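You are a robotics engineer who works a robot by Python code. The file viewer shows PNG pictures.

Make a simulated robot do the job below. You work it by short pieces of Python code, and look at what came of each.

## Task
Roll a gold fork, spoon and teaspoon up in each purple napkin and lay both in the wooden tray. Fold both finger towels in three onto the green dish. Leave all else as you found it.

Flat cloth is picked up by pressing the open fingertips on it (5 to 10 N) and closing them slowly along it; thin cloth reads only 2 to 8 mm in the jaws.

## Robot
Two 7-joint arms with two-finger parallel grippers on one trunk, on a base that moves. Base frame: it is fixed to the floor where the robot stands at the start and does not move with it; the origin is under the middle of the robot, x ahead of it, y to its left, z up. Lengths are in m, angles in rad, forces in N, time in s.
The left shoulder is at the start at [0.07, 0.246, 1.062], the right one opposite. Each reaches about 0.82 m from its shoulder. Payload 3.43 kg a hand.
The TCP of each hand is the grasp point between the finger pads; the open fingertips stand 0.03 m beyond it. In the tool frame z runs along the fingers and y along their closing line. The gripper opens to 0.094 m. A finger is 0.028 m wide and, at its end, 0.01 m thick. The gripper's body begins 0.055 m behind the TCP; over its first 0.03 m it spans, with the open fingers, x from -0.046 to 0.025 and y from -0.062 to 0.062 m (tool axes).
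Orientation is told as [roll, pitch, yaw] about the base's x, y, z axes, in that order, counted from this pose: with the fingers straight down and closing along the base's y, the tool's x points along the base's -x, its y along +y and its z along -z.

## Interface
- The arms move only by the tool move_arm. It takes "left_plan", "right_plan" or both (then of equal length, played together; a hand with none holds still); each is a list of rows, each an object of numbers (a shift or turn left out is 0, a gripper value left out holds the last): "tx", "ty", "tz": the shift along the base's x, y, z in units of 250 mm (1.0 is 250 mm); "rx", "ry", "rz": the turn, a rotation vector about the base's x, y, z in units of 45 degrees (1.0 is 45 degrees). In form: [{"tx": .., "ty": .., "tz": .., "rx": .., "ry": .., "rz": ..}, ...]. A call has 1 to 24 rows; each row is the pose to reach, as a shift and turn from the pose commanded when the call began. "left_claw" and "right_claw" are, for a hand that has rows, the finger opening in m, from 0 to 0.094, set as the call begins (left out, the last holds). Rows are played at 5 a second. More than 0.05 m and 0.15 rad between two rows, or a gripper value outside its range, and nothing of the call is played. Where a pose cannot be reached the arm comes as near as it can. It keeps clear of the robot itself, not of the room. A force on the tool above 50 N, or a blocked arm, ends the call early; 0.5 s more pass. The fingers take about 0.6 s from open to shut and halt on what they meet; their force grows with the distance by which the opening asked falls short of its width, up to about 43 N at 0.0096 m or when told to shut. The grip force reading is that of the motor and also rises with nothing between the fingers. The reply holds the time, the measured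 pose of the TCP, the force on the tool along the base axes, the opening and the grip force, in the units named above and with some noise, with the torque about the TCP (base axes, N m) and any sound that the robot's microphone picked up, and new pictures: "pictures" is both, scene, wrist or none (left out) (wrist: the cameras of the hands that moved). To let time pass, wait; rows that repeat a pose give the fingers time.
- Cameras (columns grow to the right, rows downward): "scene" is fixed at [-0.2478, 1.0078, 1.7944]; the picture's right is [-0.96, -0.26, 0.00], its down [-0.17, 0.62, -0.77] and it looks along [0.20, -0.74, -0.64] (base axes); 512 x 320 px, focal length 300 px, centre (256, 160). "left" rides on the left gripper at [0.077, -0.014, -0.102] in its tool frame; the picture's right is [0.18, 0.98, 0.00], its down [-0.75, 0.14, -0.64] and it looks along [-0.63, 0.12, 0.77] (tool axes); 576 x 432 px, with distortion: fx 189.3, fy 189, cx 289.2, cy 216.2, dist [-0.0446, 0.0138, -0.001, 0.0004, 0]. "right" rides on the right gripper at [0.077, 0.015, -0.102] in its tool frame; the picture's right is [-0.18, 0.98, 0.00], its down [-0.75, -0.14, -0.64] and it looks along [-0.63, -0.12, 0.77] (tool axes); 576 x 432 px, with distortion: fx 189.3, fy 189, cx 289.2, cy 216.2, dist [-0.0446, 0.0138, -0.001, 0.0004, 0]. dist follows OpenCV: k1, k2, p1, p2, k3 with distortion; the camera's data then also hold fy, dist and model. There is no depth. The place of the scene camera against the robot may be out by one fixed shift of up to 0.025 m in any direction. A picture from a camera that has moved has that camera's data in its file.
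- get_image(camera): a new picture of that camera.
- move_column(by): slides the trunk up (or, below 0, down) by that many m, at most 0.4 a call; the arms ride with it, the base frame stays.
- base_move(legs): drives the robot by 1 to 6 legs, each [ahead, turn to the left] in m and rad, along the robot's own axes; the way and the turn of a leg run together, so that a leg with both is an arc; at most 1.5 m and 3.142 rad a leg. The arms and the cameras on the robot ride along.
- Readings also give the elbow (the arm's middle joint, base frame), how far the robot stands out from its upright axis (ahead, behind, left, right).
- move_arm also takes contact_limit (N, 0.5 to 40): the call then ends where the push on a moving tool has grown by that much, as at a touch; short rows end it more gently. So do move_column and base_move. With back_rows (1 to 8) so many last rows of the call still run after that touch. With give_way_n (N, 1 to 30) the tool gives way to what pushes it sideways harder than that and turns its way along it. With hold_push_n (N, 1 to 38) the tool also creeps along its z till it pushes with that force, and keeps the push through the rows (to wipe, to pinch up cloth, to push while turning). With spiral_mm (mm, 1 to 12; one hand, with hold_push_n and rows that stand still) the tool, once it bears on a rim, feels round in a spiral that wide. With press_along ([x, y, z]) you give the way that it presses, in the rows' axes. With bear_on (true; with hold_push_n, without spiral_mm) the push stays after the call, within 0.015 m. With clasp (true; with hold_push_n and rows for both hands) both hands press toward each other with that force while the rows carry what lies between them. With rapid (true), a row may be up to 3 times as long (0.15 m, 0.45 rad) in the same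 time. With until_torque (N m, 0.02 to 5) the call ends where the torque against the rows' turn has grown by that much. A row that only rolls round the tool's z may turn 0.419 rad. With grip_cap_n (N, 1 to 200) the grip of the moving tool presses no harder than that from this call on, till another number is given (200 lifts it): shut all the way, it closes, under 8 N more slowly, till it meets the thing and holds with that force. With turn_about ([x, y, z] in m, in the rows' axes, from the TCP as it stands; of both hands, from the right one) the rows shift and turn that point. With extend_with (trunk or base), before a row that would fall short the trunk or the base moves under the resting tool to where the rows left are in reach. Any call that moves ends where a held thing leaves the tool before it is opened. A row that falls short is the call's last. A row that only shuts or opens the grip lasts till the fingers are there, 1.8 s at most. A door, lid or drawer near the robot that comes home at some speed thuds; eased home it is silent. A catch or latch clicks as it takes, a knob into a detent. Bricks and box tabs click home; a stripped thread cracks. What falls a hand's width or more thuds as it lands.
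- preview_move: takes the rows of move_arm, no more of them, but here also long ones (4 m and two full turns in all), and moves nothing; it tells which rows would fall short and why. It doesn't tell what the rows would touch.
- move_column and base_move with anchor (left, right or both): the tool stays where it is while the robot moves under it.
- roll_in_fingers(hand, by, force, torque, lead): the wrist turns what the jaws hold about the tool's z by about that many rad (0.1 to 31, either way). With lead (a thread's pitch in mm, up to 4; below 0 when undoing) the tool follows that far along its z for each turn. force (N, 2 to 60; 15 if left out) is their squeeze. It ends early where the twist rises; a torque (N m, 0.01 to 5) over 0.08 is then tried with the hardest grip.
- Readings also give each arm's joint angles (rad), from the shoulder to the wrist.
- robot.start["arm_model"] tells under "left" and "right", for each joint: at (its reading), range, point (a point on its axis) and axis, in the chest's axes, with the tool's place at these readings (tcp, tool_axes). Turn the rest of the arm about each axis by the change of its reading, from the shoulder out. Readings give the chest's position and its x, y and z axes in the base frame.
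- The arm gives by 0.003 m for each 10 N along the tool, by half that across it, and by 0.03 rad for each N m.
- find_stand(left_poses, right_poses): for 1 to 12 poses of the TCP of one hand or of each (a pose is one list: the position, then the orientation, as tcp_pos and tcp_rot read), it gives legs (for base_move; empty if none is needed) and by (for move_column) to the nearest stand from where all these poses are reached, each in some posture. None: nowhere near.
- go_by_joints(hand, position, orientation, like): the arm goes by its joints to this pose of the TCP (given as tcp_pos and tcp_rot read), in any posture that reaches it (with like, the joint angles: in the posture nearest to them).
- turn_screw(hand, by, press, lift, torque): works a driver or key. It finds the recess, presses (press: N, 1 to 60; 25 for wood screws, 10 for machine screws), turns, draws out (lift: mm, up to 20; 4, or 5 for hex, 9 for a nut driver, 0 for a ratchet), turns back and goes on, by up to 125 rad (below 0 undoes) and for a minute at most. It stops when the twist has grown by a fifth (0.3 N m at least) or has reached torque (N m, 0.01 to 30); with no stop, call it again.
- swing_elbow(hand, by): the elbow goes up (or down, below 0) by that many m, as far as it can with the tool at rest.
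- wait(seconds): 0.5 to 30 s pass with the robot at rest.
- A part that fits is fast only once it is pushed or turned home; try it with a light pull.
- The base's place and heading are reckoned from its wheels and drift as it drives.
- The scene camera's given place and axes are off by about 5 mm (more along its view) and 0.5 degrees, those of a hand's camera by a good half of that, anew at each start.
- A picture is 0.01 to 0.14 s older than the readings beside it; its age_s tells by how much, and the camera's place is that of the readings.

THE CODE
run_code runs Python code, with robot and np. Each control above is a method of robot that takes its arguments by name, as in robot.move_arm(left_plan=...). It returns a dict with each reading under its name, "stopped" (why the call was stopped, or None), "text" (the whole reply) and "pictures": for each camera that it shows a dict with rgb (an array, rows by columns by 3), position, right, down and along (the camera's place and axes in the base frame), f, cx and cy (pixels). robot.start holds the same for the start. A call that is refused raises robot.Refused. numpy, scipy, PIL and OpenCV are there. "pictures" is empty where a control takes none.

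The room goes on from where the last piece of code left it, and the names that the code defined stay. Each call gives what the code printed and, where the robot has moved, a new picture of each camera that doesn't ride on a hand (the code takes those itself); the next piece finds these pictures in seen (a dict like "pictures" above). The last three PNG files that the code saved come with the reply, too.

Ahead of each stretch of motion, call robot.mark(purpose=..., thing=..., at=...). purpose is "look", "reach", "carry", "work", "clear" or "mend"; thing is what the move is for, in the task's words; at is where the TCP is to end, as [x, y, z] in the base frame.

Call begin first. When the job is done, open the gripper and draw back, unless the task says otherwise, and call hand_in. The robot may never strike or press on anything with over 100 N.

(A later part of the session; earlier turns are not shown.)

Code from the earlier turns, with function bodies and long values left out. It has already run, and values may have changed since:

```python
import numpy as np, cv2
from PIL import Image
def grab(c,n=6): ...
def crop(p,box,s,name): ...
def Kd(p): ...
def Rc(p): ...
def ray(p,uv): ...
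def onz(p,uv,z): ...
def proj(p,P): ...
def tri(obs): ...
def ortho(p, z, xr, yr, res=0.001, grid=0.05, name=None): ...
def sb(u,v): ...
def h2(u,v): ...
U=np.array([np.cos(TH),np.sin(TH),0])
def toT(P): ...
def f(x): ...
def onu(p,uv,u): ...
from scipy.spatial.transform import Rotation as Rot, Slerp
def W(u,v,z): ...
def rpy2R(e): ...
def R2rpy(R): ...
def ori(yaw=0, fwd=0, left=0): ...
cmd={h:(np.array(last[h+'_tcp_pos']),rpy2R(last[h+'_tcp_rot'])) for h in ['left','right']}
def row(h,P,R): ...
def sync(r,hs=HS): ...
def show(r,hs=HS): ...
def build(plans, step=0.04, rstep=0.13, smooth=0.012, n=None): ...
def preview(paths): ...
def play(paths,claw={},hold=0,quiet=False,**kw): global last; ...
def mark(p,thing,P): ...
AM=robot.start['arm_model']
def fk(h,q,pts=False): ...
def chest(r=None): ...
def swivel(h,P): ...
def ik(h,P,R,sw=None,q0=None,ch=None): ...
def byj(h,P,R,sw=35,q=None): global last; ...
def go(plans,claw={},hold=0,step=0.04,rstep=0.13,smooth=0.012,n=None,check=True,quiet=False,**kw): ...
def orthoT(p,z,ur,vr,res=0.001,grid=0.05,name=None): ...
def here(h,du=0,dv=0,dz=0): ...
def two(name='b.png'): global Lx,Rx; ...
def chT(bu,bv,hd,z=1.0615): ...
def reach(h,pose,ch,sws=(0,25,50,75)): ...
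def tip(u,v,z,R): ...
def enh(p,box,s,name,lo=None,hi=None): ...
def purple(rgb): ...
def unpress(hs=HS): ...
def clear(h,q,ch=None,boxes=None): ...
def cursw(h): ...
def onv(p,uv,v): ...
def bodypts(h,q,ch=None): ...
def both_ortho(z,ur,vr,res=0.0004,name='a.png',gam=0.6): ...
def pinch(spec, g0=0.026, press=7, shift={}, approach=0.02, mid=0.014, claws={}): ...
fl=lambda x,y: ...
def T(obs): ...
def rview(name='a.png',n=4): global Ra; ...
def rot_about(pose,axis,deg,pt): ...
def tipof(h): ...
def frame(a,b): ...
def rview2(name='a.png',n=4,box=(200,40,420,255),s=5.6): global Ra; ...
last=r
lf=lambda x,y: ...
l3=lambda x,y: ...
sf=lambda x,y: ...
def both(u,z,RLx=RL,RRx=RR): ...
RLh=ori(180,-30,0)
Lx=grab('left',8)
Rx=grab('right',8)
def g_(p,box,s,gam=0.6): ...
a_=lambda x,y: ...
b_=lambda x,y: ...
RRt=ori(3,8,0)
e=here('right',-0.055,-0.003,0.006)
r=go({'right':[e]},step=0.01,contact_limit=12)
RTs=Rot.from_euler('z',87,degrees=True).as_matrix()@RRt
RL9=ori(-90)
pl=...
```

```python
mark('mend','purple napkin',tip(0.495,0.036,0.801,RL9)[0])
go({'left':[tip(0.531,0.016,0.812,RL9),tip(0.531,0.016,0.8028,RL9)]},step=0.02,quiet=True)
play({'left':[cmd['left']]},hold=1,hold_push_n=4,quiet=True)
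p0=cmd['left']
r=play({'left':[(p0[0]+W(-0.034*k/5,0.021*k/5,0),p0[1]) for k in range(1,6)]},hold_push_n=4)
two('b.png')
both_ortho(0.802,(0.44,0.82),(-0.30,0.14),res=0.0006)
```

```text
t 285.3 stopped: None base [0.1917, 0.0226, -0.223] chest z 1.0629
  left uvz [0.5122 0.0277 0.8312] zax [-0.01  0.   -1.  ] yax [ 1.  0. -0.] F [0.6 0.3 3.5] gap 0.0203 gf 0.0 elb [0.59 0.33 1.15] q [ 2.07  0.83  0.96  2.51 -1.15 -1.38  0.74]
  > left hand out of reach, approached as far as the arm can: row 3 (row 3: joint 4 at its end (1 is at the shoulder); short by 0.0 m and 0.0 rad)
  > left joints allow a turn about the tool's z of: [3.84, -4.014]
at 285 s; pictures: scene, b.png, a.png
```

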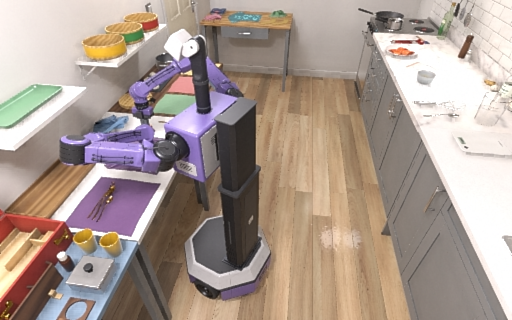

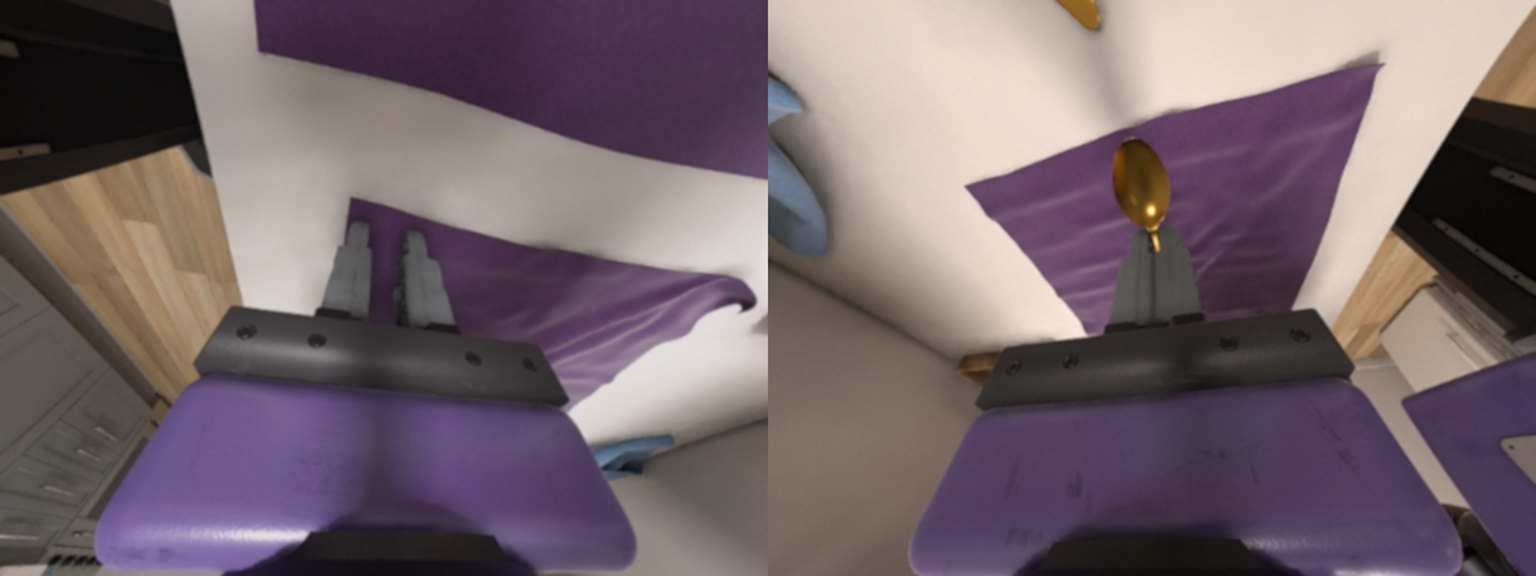

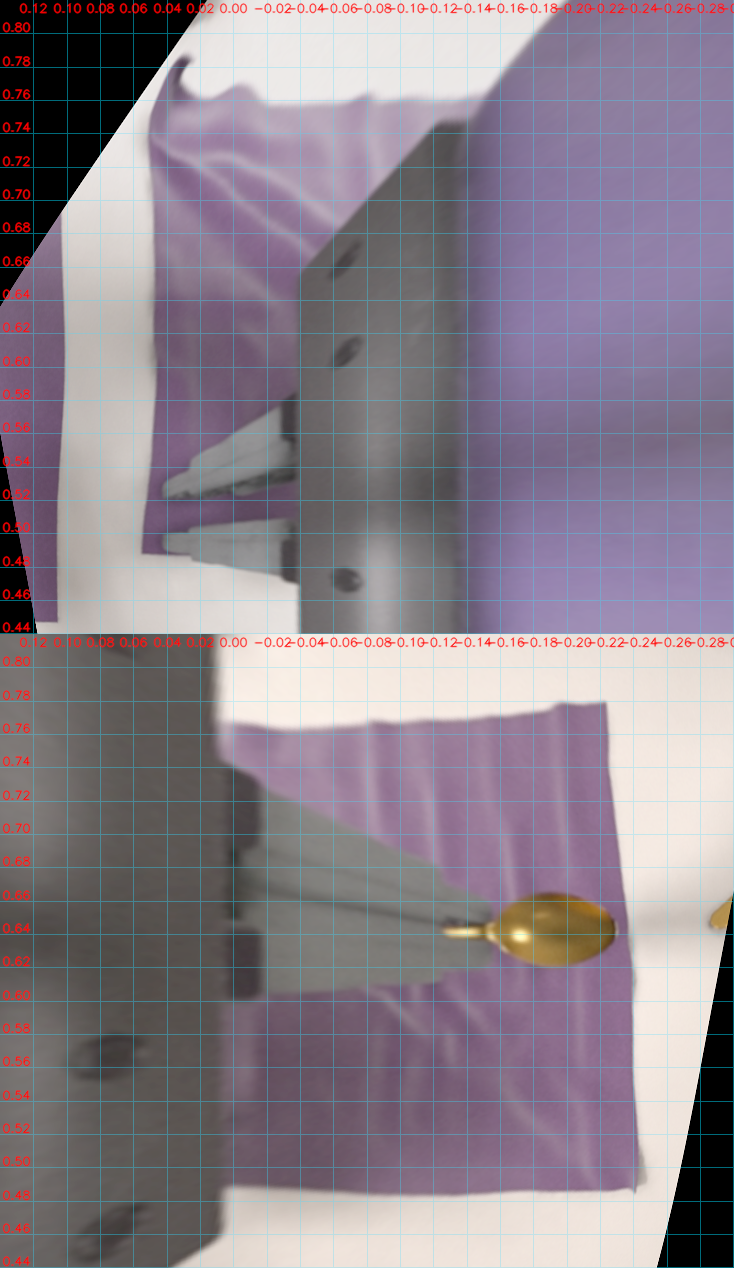

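```python
unpress(['left'])
e=tip(0.643,-0.068,0.8095,RTs)
mark('carry','gold teaspoon',e[0])
pl={'left':[tip(0.522,0.022,0.85,RL9),tip(0.60,0.075,0.90,RL9),tip(0.62,0.09,0.91,RL9)],
    'right':[tip(0.637,-0.16,0.865,RTs),tip(0.643,-0.072,0.83,RTs),e]}
go(pl,step=0.03)
play({'right':[e]},claw={'right':0.02},quiet=True)
R2=ori(135)
tg=tip(0.72,-0.365,0.84,R2)
mark('reach','gold spoon',tg[0])
go({'right':[tip(0.645,-0.075,0.85,RTs),tip(0.70,-0.31,0.865,ori(127)),tg]},claw={'right':0.026})
two('b.png')
Image.fromarray(orthoT(Rx,0.812,(0.62,0.84),(-0.47,-0.25),res=0.0003,grid=0.02)).save('a.png')
```

```text
t 287.3 stopped: None base [0.1917, 0.0226, -0.223] chest z 1.0628
  left uvz [0.6182 0.091  0.9403] zax [ 0.  0. -1.] yax [ 1. -0.  0.] F [-0.5  0.9 -0.1] gap 0.0203 gf 0.0 elb [0.53 0.41 1.15] q [ 2.37  1.17  0.97  2.31 -0.7  -1.8   0.37]
  right uvz [ 0.6425 -0.0715  0.8393] zax [ 0.01  0.14 -0.99] yax [-1.    0.   -0.01] F [ 0.1 -1.8  1. ] gap 0.0046 gf 42.0 elb [ 0.44 -0.33  1.17] q [ 1.99  0.01  1.02  1.52 -0.66 -1.16 -0.37]
  > left joints allow a turn about the tool's z of: [3.491, -3.142]
  > right joints allow a turn about the tool's z of: [2.269, -2.967]
t 290.4 stopped: None base [0.1917, 0.0226, -0.223] chest z 1.0631
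  right uvz [ 0.7198 -0.3644  0.8697] zax [-0.  0. -1.] yax [-0.71 -0.71 -0.  ] F [-0.5 -1.   1.1] gap 0.0266 gf 0.0 elb [ 0.4  -0.43  1.12] q [ 1.82  0.42  1.12  1.15 -0.72 -1.63 -1.58]
  > right joints allow a turn about the tool's z of: [5.411, -1.571]
at 290 s; pictures: scene, b.png, a.png
```

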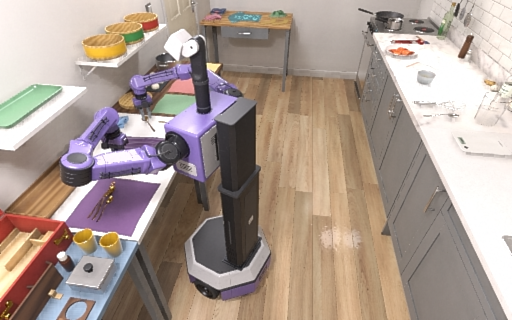

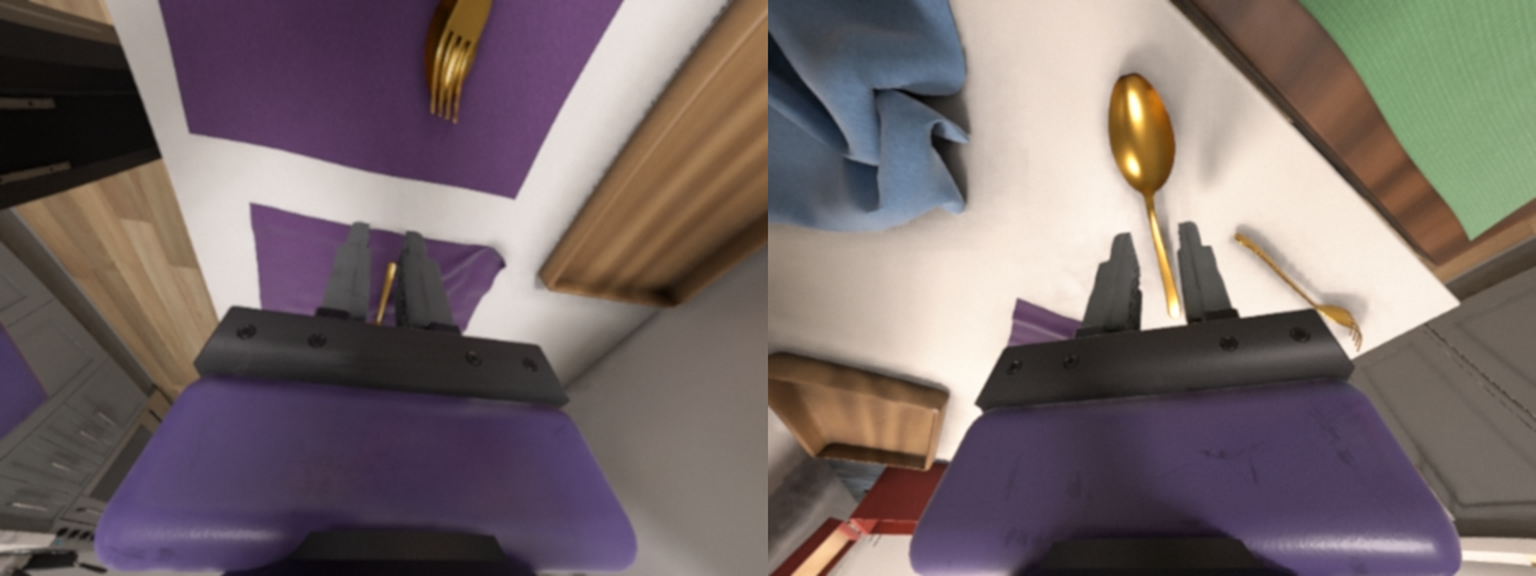

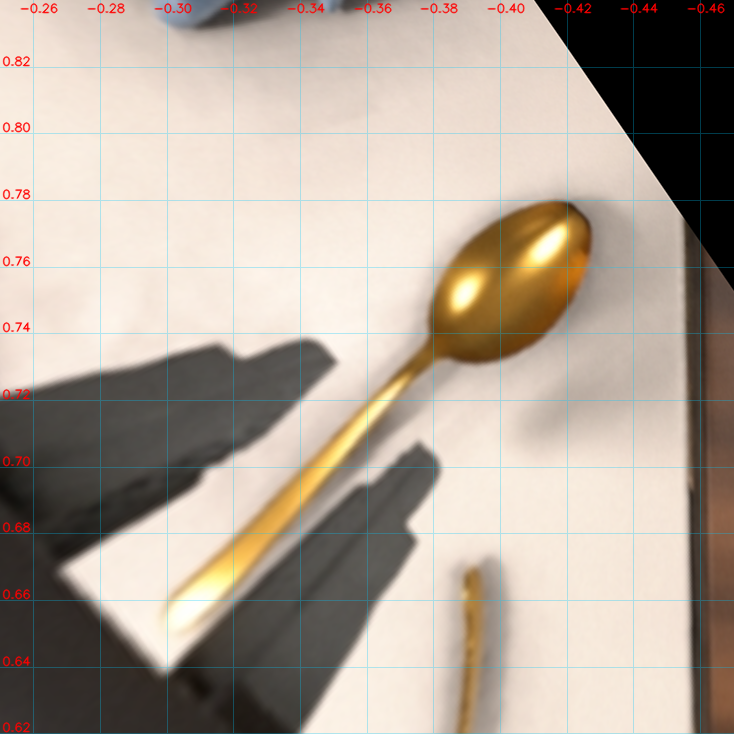

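```python
print('tsp',toT(onz(Lx,(393/1.3333,264/1.3333),0.804)),toT(onz(Lx,(380/1.3333,322/1.3333),0.812)))
g=tip(0.72,-0.365,0.8075,R2)
mark('reach','gold spoon',g[0])
go({'right':[g]},step=0.02,quiet=True)
r=play({'right':[g]},claw={'right':0.0},hold=1)
assert r['right_finger_gap']>0.003
R9=ori(90)
e=tip(0.667,-0.107,0.8115,R9)
mark('carry','gold spoon',e[0])
go({'right':[tip(0.717,-0.355,0.84,R2),tip(0.672,-0.14,0.855,R9),tip(0.667,-0.107,0.835,R9),e]},step=0.035)
two('b.png')
both_ortho(0.808,(0.58,0.74),(-0.24,0.08),res=0.0003)
```

```text
tsp [0.6425 0.0107 0.804 ] [ 0.643  -0.0786  0.812 ]
t 292.1 stopped: None base [0.1917, 0.0226, -0.223] chest z 1.062
  right uvz [ 0.7202 -0.3643  0.8375] zax [ 0.  0. -1.] yax [-0.71 -0.71 -0.  ] F [-0. -2.  1.] gap 0.0056 gf 42.9 elb [ 0.4  -0.43  1.1 ] q [ 1.76  0.42  1.12  1.14 -0.78 -1.57 -1.59]
  > right joints allow a turn about the tool's z of: [5.411, -1.571]
t 294.7 stopped: None base [0.1917, 0.0226, -0.223] chest z 1.0632
  right uvz [ 0.6671 -0.1066  0.8413] zax [-0. -0. -1.] yax [-1.  0. -0.] F [ 0.1 -2.1  0.2] gap 0.0056 gf 43.7 elb [ 0.44 -0.32  1.16] q [ 1.97 -0.02  1.    1.4  -0.65 -1.33 -0.36]
  > right joints allow a turn about the tool's z of: [2.269, -2.967]
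at 295 s; pictures: scene, b.png, a.png
```

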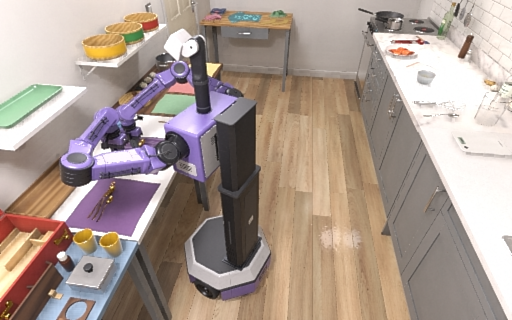

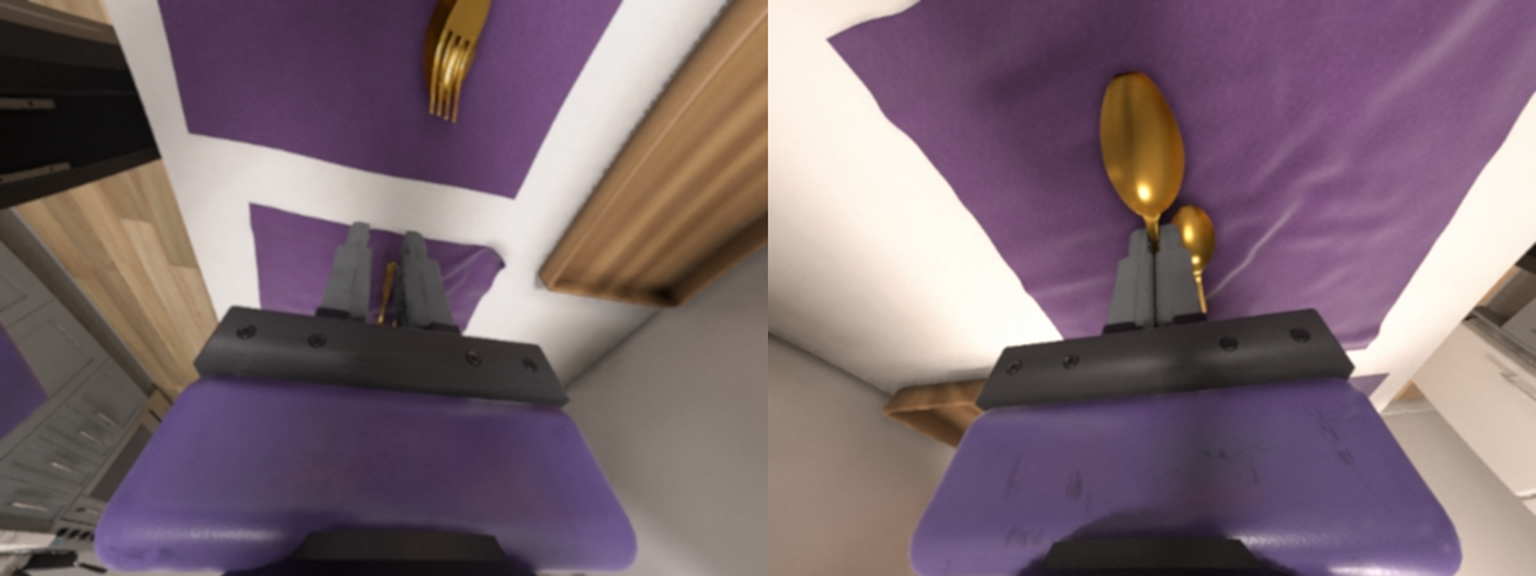

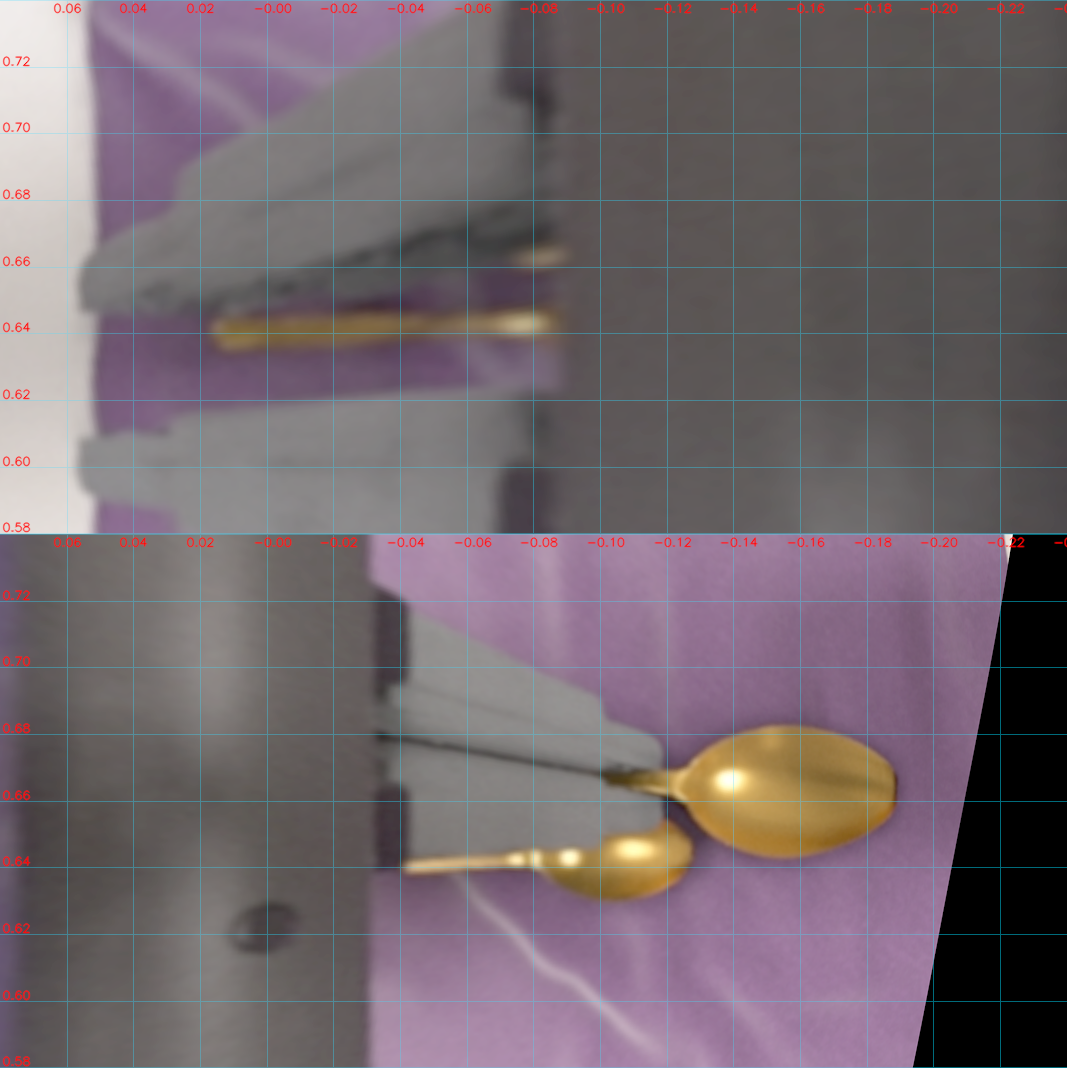

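```python
play({'right':[cmd['right']]},claw={'right':0.014},quiet=True)
R0_=ori(-3)
tg=tip(0.557,-0.382,0.845,R0_)
mark('reach','gold fork',tg[0])
go({'right':[tip(0.667,-0.109,0.85,R9)]},quiet=True) if False else None
go({'right':[tip(0.667,-0.11,0.852,R9),tip(0.60,-0.29,0.87,ori(30)),tg]})
two('b.png')
Image.fromarray(orthoT(Rx,0.808,(0.44,0.70),(-0.47,-0.29),res=0.0003,grid=0.02)).save('a.png')
```

```text
t 298.9 stopped: None base [0.1917, 0.0226, -0.223] chest z 1.0622
  right uvz [ 0.5569 -0.3818  0.8747] zax [-0.  0. -1.] yax [0.05 1.   0.  ] F [-0.2 -2.   1.1] gap 0.0136 gf 0.0 elb [ 0.29 -0.44  1.25] q [ 2.53  0.53  0.37  1.94 -0.56 -1.07  0.64]
  > right joints allow a turn about the tool's z of: [3.316, -4.189]
at 299 s; pictures: scene, b.png, a.png
```

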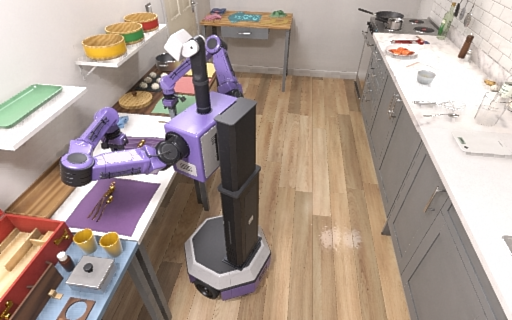

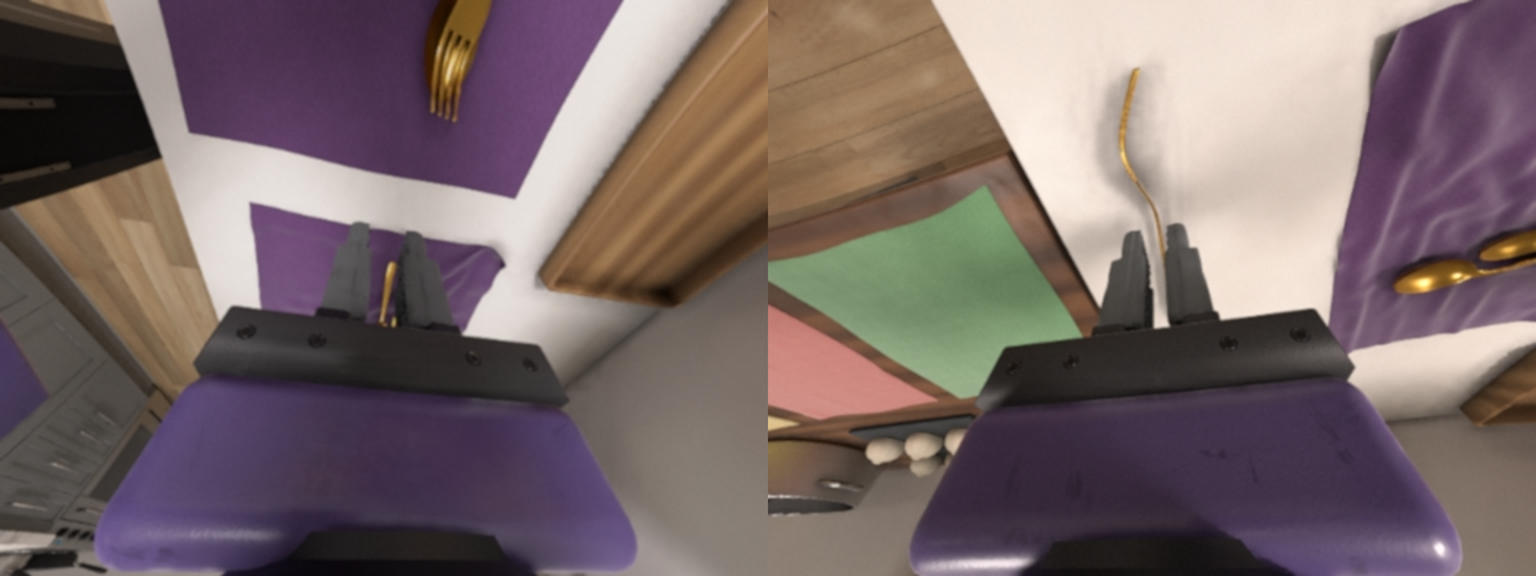

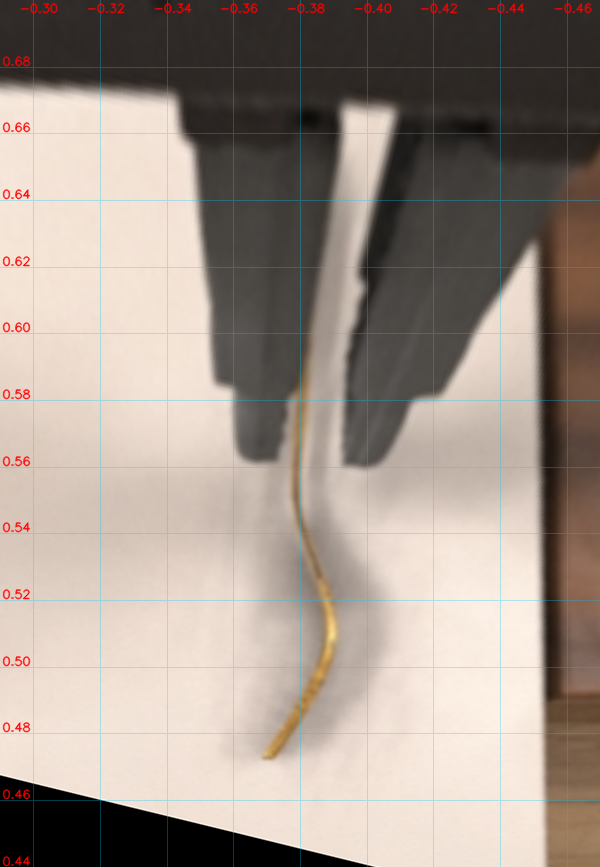

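```python
R0_=ori(-3)
g=tip(0.562,-0.379,0.804,R0_)
mark('mend','gold fork',g[0])
go({'right':[tip(0.562,-0.379,0.83,R0_),g]},claw={'right':0.018},step=0.022,quiet=True)
r=play({'right':[g]},claw={'right':0.0},hold=1)
assert r['right_finger_gap']>0.001
pv=W(0.562,-0.389,0.80)
def tilt(a,dz): 
    P,R=rot_about(g,U,a,pv);return (P+np.array([0,0,dz]),R)
go({'right':[tilt(15,0.003),tilt(30,0.004),tilt(44,0.005)]},rstep=0.14)
t44=cmd['right']
play({'right':[t44]},claw={'right':0.013},quiet=True)
go({'right':[(t44[0]-0.025*t44[1][:,2],t44[1]),tip(0.56,-0.402,0.842,R0_)]},rstep=0.14,step=0.02)
two('b.png')
Image.fromarray(orthoT(Rx,0.808,(0.44,0.70),(-0.47,-0.29),res=0.0003,grid=0.02)).save('a.png')
```

```text
t 300.7 stopped: None base [0.1917, 0.0226, -0.223] chest z 1.0622
  right uvz [ 0.5624 -0.3786  0.8349] zax [-0.  0. -1.] yax [0.05 1.   0.  ] F [ 0.8 -2.7  3.7] gap 0.0024 gf 43.4 elb [ 0.31 -0.44  1.24] q [ 2.42  0.48  0.36  1.91 -0.62 -0.96  0.63]
  > right joints allow a turn about the tool's z of: [3.316, -4.014]
t 302.4 stopped: None base [0.1917, 0.0226, -0.223] chest z 1.0629
  right uvz [ 0.5624 -0.4054  0.8366] zax [ 0.    0.69 -0.72] yax [0.06 0.72 0.69] F [-0.3 -1.8 -0.5] gap 0.0024 gf 42.6 elb [ 0.27 -0.52  1.13] q [ 2.07  0.93  0.61  1.56  0.02 -1.39  0.11]
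  > right joints allow a turn about the tool's z of: [3.491, -3.491]
t 305.5 stopped: None base [0.1917, 0.0226, -0.223] chest z 1.0624
  right uvz [ 0.56   -0.4016  0.8718] zax [-0.  0. -1.] yax [0.06 1.   0.  ] F [ 0.3 -1.5  1.7] gap 0.0133 gf 0.1 elb [ 0.28 -0.46  1.24] q [ 2.5   0.6   0.38  1.9  -0.6  -1.11  0.64]
  > right joints allow a turn about the tool's z of: [3.316, -4.014]
at 306 s; pictures: scene, b.png, a.png
```

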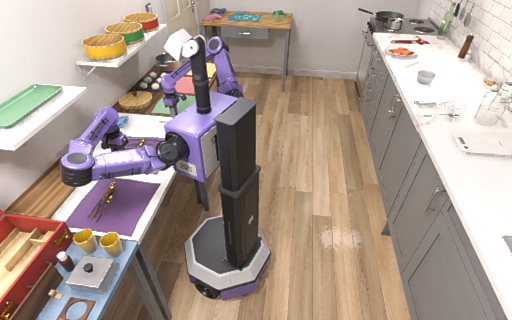

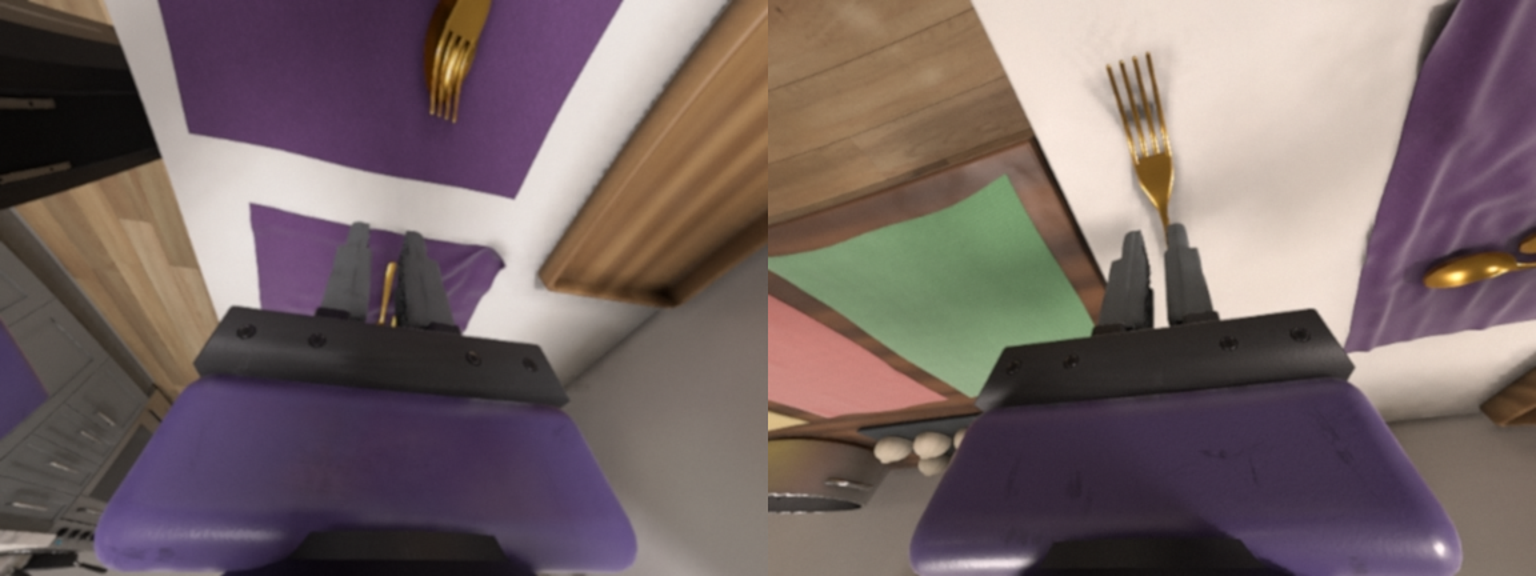

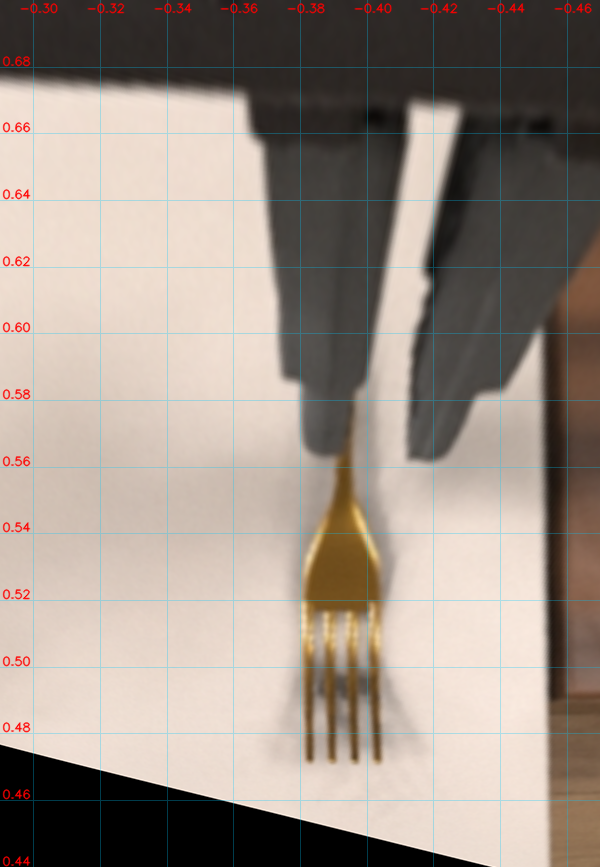

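```python
print('spoon tip',toT(onz(Rx,((1424-768)/1.3333,279/1.3333),0.812)),toT(onz(Rx,((1520-768)/1.3333,265/1.3333),0.813)))
R0_=ori(0)
g=tip(0.568,-0.393,0.8045,R0_)
mark('reach','gold fork',g[0])
go({'right':[tip(0.568,-0.393,0.83,R0_),g]},claw={'right':0.022},step=0.022,quiet=True)
r=play({'right':[g]},claw={'right':0.0},hold=1)
assert r['right_finger_gap']>0.003
e=tip(0.666,-0.097,0.836,R9)
mark('carry','gold fork',tip(0.666,-0.097,0.82,R9)[0])
go({'right':[tip(0.57,-0.385,0.84,R0_),tip(0.655,-0.15,0.855,ori(85)),e]},step=0.035)
two('b.png')
both_ortho(0.812,(0.58,0.74),(-0.24,0.08),res=0.0003)
```

```text
spoon tip [ 0.6604 -0.1918  0.812 ] [ 0.6618 -0.1256  0.813 ]
t 308.2 stopped: None base [0.1917, 0.0226, -0.223] chest z 1.0632
  right uvz [ 0.5681 -0.3928  0.8343] zax [-0.  0. -1.] yax [0.01 1.   0.  ] F [ 0.8 -1.6  0.8] gap 0.0063 gf 42.8 elb [ 0.31 -0.46  1.23] q [ 2.38  0.57  0.41  1.87 -0.69 -1.03  0.61]
  > right joints allow a turn about the tool's z of: [3.491, -4.014]
t 311.8 stopped: None base [0.1917, 0.0226, -0.223] chest z 1.063
  right uvz [ 0.6657 -0.0963  0.8661] zax [-0. -0. -1.] yax [-1.  0. -0.] F [-0.1 -1.1  0.6] gap 0.0063 gf 42.7 elb [ 0.44 -0.32  1.17] q [ 1.99 -0.02  1.06  1.4  -0.62 -1.4  -0.31]
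  > right joints allow a turn about the tool's z of: [2.269, -3.142]
at 312 s; pictures: scene, b.png, a.png
```

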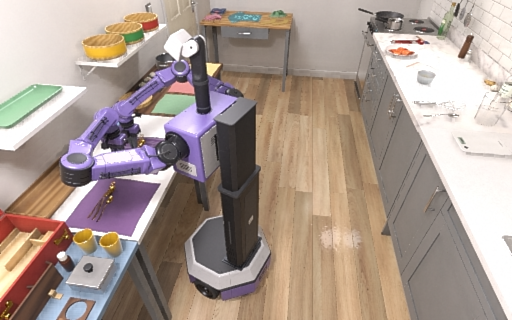

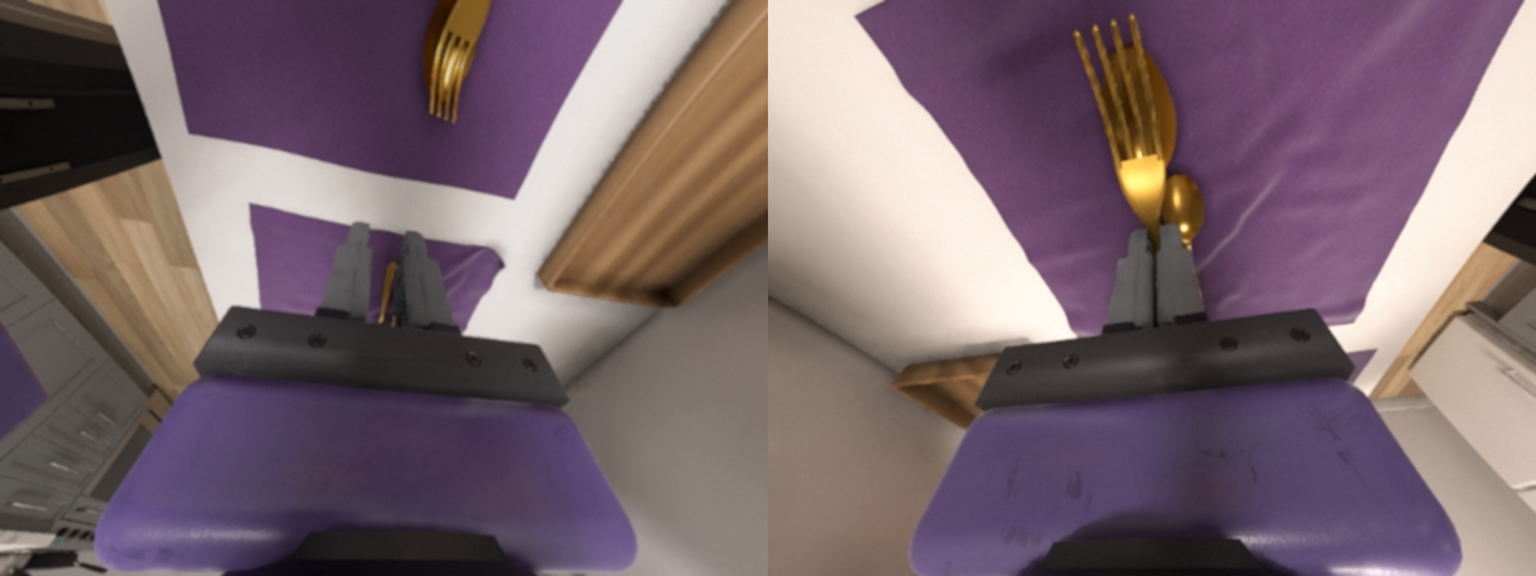

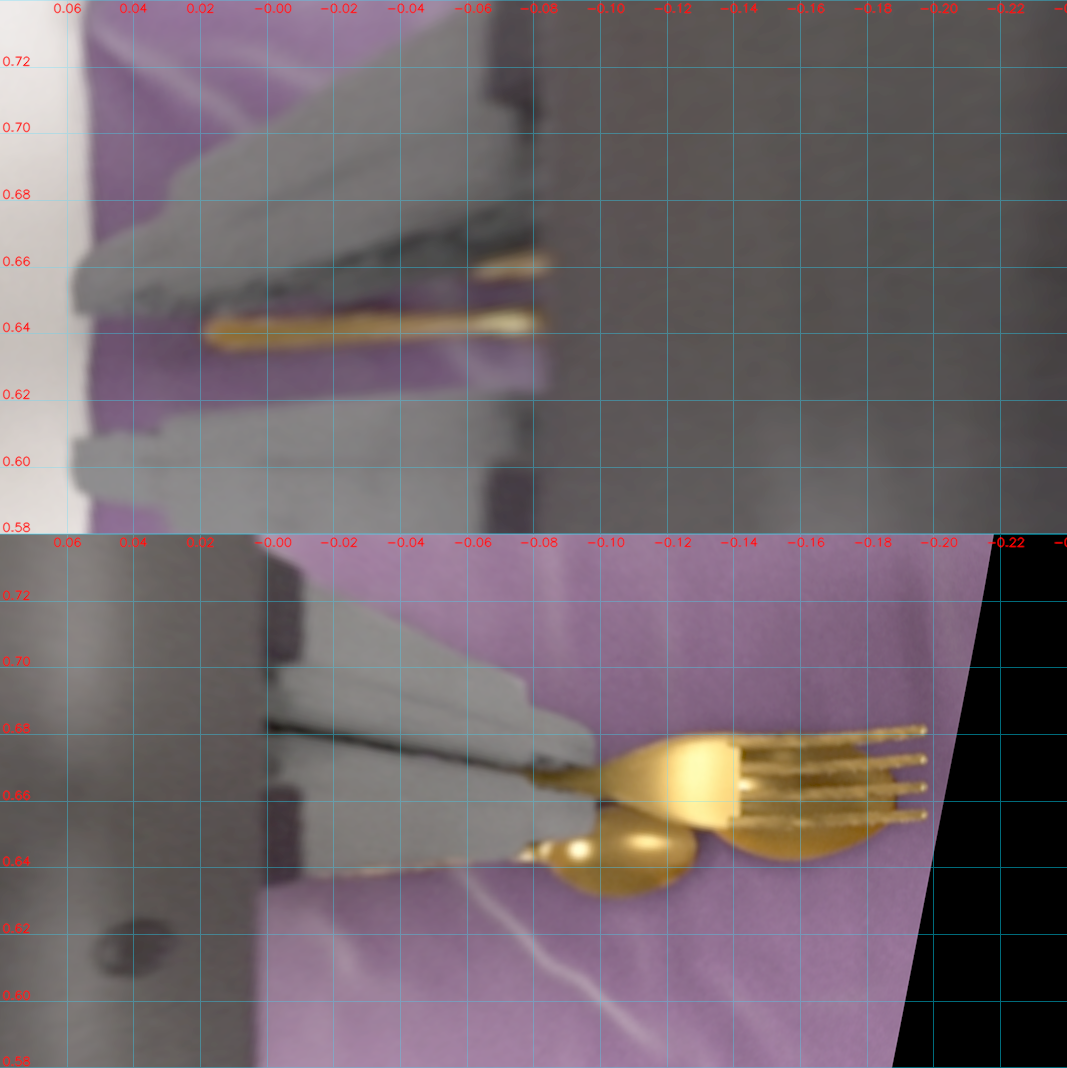

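```python
e=tip(0.6617,-0.097,0.8195,R9)
go({'right':[e]},step=0.012)
play({'right':[e]},claw={'right':0.02},quiet=True)
print([ (j['range']) for j in robot.start['arm_model']['left']['joints']] if 'joints' in robot.start['arm_model']['left'] else robot.start['arm_model']['left'].keys())
```

```text
t 312.9 stopped: None base [0.1917, 0.0226, -0.223] chest z 1.0629
  right uvz [ 0.6617 -0.0964  0.8494] zax [-0. -0. -1.] yax [-1.    0.01  0.  ] F [ 0.  -1.4  1.1] gap 0.0063 gf 43.1 elb [ 0.44 -0.32  1.16] q [ 1.98 -0.02  1.03  1.42 -0.66 -1.36 -0.31]
  > right joints allow a turn about the tool's z of: [2.269, -3.142]
dict_keys(['at', 'range', 'point', 'axis', 'slides', 'tcp', 'tool_axes'])
at 314 s; pictures: scene
```

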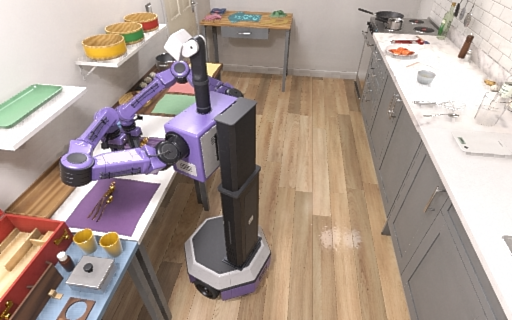

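```python
print(np.round(AM['left']['range'],2))
def tryq(h,pose,ch,sw=60,q7=None):
    best=None
    for s7 in ([q7] if q7 is not None else [-2.3,0,2.3]):
        q,e,pp,s=ik(h,*pose,sw=sw,q0=[2.1,0.4,1.0,1.7,-0.6,-1.3,s7],ch=ch)
        if best is None or e<best[1]-1e-4: best=(q,e,pp,s)
    q,e,pp,s=best
    return f"{h[0]} q={np.round(q,2)} e={e:.3f} sw={s:.0f} elb={toT(pp[3]).round(2)} {clear(h,q,ch)}"
for (bu,hd) in [(0.205,-10),(0.20,-5)]:
    ch=chT(bu,0,hd);print('base',bu,hd)
    for nm,u,dv in [('far',0.765,0.10),('near',0.487,0.10),('ham',0.657,0.127)]:
        print(nm,tryq('left',tip(u,-0.092+dv,0.801,ori(90)),ch,q7=-2.3))
        print(nm,tryq('right',tip(u,-0.092-dv,0.801,ori(90)),ch,q7=-0.5))
for (bu,hd) in [(0.31,10),(0.32,20)]:
    ch=chT(bu,0,hd);print('base',bu,hd)
    for u,z in [(0.76,0.875),(0.94,0.812)]:
        print(u,tryq('left',tip(u,0.327,z,ori(90,22)),ch,q7=-2.3))
        print(u,tryq('right',tip(u,0.073,z,ori(90,22)),ch,q7=-0.5))
```

```text
[[-1.15  2.97]
 [-0.4   2.57]
 [-2.57  2.57]
 [ 0.03  2.51]
 [-2.86  2.86]
 [-2.86  2.86]
 [-3.    3.  ]]
base 0.205 -10
far l q=[ 1.52  0.51  1.53  1.48 -1.05 -1.82 -2.98] e=0.003 sw=89 elb=[0.6  0.3  1.05] {}
far r q=[ 1.84  0.3   1.02  1.26 -0.74 -1.45 -0.5 ] e=0.000 sw=60 elb=[ 0.49 -0.36  1.12] {}
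near l q=[ 2.09  0.44  1.05  2.4  -1.09 -1.23 -2.4 ] e=0.000 sw=60 elb=[0.57 0.29 1.19] {}
near r q=[ 2.25  0.75  0.8   2.46 -1.11 -1.22  0.09] e=0.000 sw=60 elb=[ 0.39 -0.47  1.19] {}
ham l q=[ 2.06  0.58  0.93  1.98 -0.95 -1.3  -2.97] e=0.000 sw=60 elb=[0.57 0.33 1.17] {}
ham r q=[ 2.03  0.59  0.92  1.83 -0.9  -1.33 -0.33] e=0.000 sw=60 elb=[ 0.44 -0.43  1.16] {}
base 0.2 -5
far l q=[ 1.39  0.34  1.71  1.34 -1.12 -1.97 -2.98] e=0.004 sw=100 elb=[0.57 0.28 1.02] {}
far r q=[ 1.88  0.43  0.98  1.37 -0.77 -1.43 -0.47] e=0.000 sw=60 elb=[ 0.5  -0.37  1.13] {}
near l q=[ 2.06  0.37  1.08  2.32 -1.06 -1.24 -2.48] e=0.000 sw=60 elb=[0.55 0.3  1.18] {}
near r q=[ 2.32  0.82  0.71  2.49 -1.1  -1.23  0.09] e=0.007 sw=60 elb=[ 0.4  -0.46  1.19] {}
ham l q=[ 1.93  0.49  1.07  1.87 -0.95 -1.39 -2.98] e=0.000 sw=65 elb=[0.56 0.33 1.14] {}
ham r q=[ 2.09  0.7   0.84  1.9  -0.92 -1.31 -0.3 ] e=0.000 sw=60 elb=[ 0.45 -0.44  1.16] {}
base 0.31 10
0.76 l q=[ 0.79  0.83  2.55  2.13 -1.17 -2.51 -2.98] e=0.030 sw=124 elb=[0.46 0.48 0.93] {'shelf': (0.051, 'wrist'), 'cups': (-0.04, 'elbow')}
0.76 r q=[ 2.07  0.3   1.19  1.97 -1.15 -1.51  0.68] e=0.000 sw=60 elb=[ 0.68 -0.24  1.19] {'shelf': (0.051, 'fore')}
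0.94 l q=[ 2.2  -0.14 -0.11  1.34 -2.84  0.59 -2.17] e=0.002 sw=-10 elb=[0.59 0.26 1.21] {'shelf': (0.016, 'fore'), 'wall': (0.056, 'body'), 'redbox': (0.045, 'body'), 'lid': (0.045, 'body')}
0.94 r q=[ 1.83  0.18  1.06  1.3  -1.22 -1.28  0.11] e=0.000 sw=60 elb=[ 0.71 -0.21  1.12] {'shelf': (0.027, 'fore'), 'wall': (0.055, 'body')}
base 0.32 20
0.76 l q=[ 0.8   0.49  2.55  1.99 -1.16 -2.76 -2.98] e=0.026 sw=137 elb=[0.45 0.44 0.9 ] {'shelf': (0.052, 'wrist'), 'cups': (-0.068, 'elbow')}
0.76 r q=[ 2.15  0.5   1.11  2.16 -1.15 -1.54  0.82] e=0.000 sw=60 elb=[ 0.73 -0.24  1.2 ] {'shelf': (0.027, 'fore')}
0.94 l q=[ 2.1  -0.32 -0.09  1.12 -2.84  0.71 -2.17] e=0.002 sw=-14 elb=[0.57 0.26 1.18] {'shelf': (0.032, 'fore'), 'wall': (0.056, 'body'), 'redbox': (0.045, 'body'), 'lid': (0.045, 'body')}
0.94 r q=[ 1.93  0.46  0.97  1.59 -1.29 -1.28  0.28] e=0.000 sw=60 elb=[ 0.75 -0.22  1.14] {'shelf': (0.018, 'fore'), 'wall': (0.055, 'body')}
at 314 s; pictures: none, as the robot has not moved
```

```python
mark('clear','gold fork',tip(0.70,-0.20,0.875,R9)[0])
go({'right':[tip(0.662,-0.10,0.85,R9),tip(0.70,-0.20,0.875,R9)]},quiet=True)
mark('reach','purple napkin',tip(0.765,-0.19,0.84,R9)[0])
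r=robot.base_move(legs=[[0.015,np.radians(10)]]);last=r;sync(r);show(r)
go({'left':[tip(0.755,0.005,0.85,RL9)],'right':[tip(0.765,-0.19,0.85,R9)]},claw={'left':0.028,'right':0.028})
two('b.png')
both_ortho(0.802,(0.58,0.82),(-0.28,0.12),res=0.0004)
```

```text
t 316.4 stopped: None base [0.2041, 0.0161, -0.05] chest z 1.0626
  left uvz [0.6103 0.1608 0.9402] zax [ 0.  0. -1.] yax [0.98 0.18 0.  ] F [-0.8  1.7  0.1] gap 0.0203 gf 0.0 elb [0.46 0.46 1.15] q [ 2.37  1.17  0.97  2.31 -0.7  -1.8   0.38]
  right uvz [ 0.7415 -0.1112  0.9047] zax [ 0. -0. -1.] yax [-0.98 -0.18  0.  ] F [-0.1 -1.3  0.3] gap 0.0203 gf 0.2 elb [ 0.49 -0.33  1.17] q [ 2.01  0.17  1.05  1.32 -0.57 -1.54 -0.5 ]
t 318.2 stopped: None base [0.2041, 0.0161, -0.05] chest z 1.0629
  left uvz [0.7538 0.0045 0.8802] zax [ 0.  0. -1.] yax [ 1. -0.  0.] F [-1.   1.1  0.4] gap 0.0283 gf 0.2 elb [0.59 0.29 1.14] q [ 1.92  0.46  1.13  1.53 -0.77 -1.57  0.02]
  right uvz [ 0.7648 -0.1905  0.8806] zax [ 0.  0. -1.] yax [-1. -0.  0.] F [ 0.8 -1.5  0.7] gap 0.0283 gf 0.0 elb [ 0.49 -0.36  1.16] q [ 1.98  0.28  0.96  1.28 -0.6  -1.49 -0.51]
  > left joints allow a turn about the tool's z of: [3.665, -3.84]
  > right joints allow a turn about the tool's z of: [4.189, -2.793]
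at 318 s; pictures: scene, b.png, a.png
```

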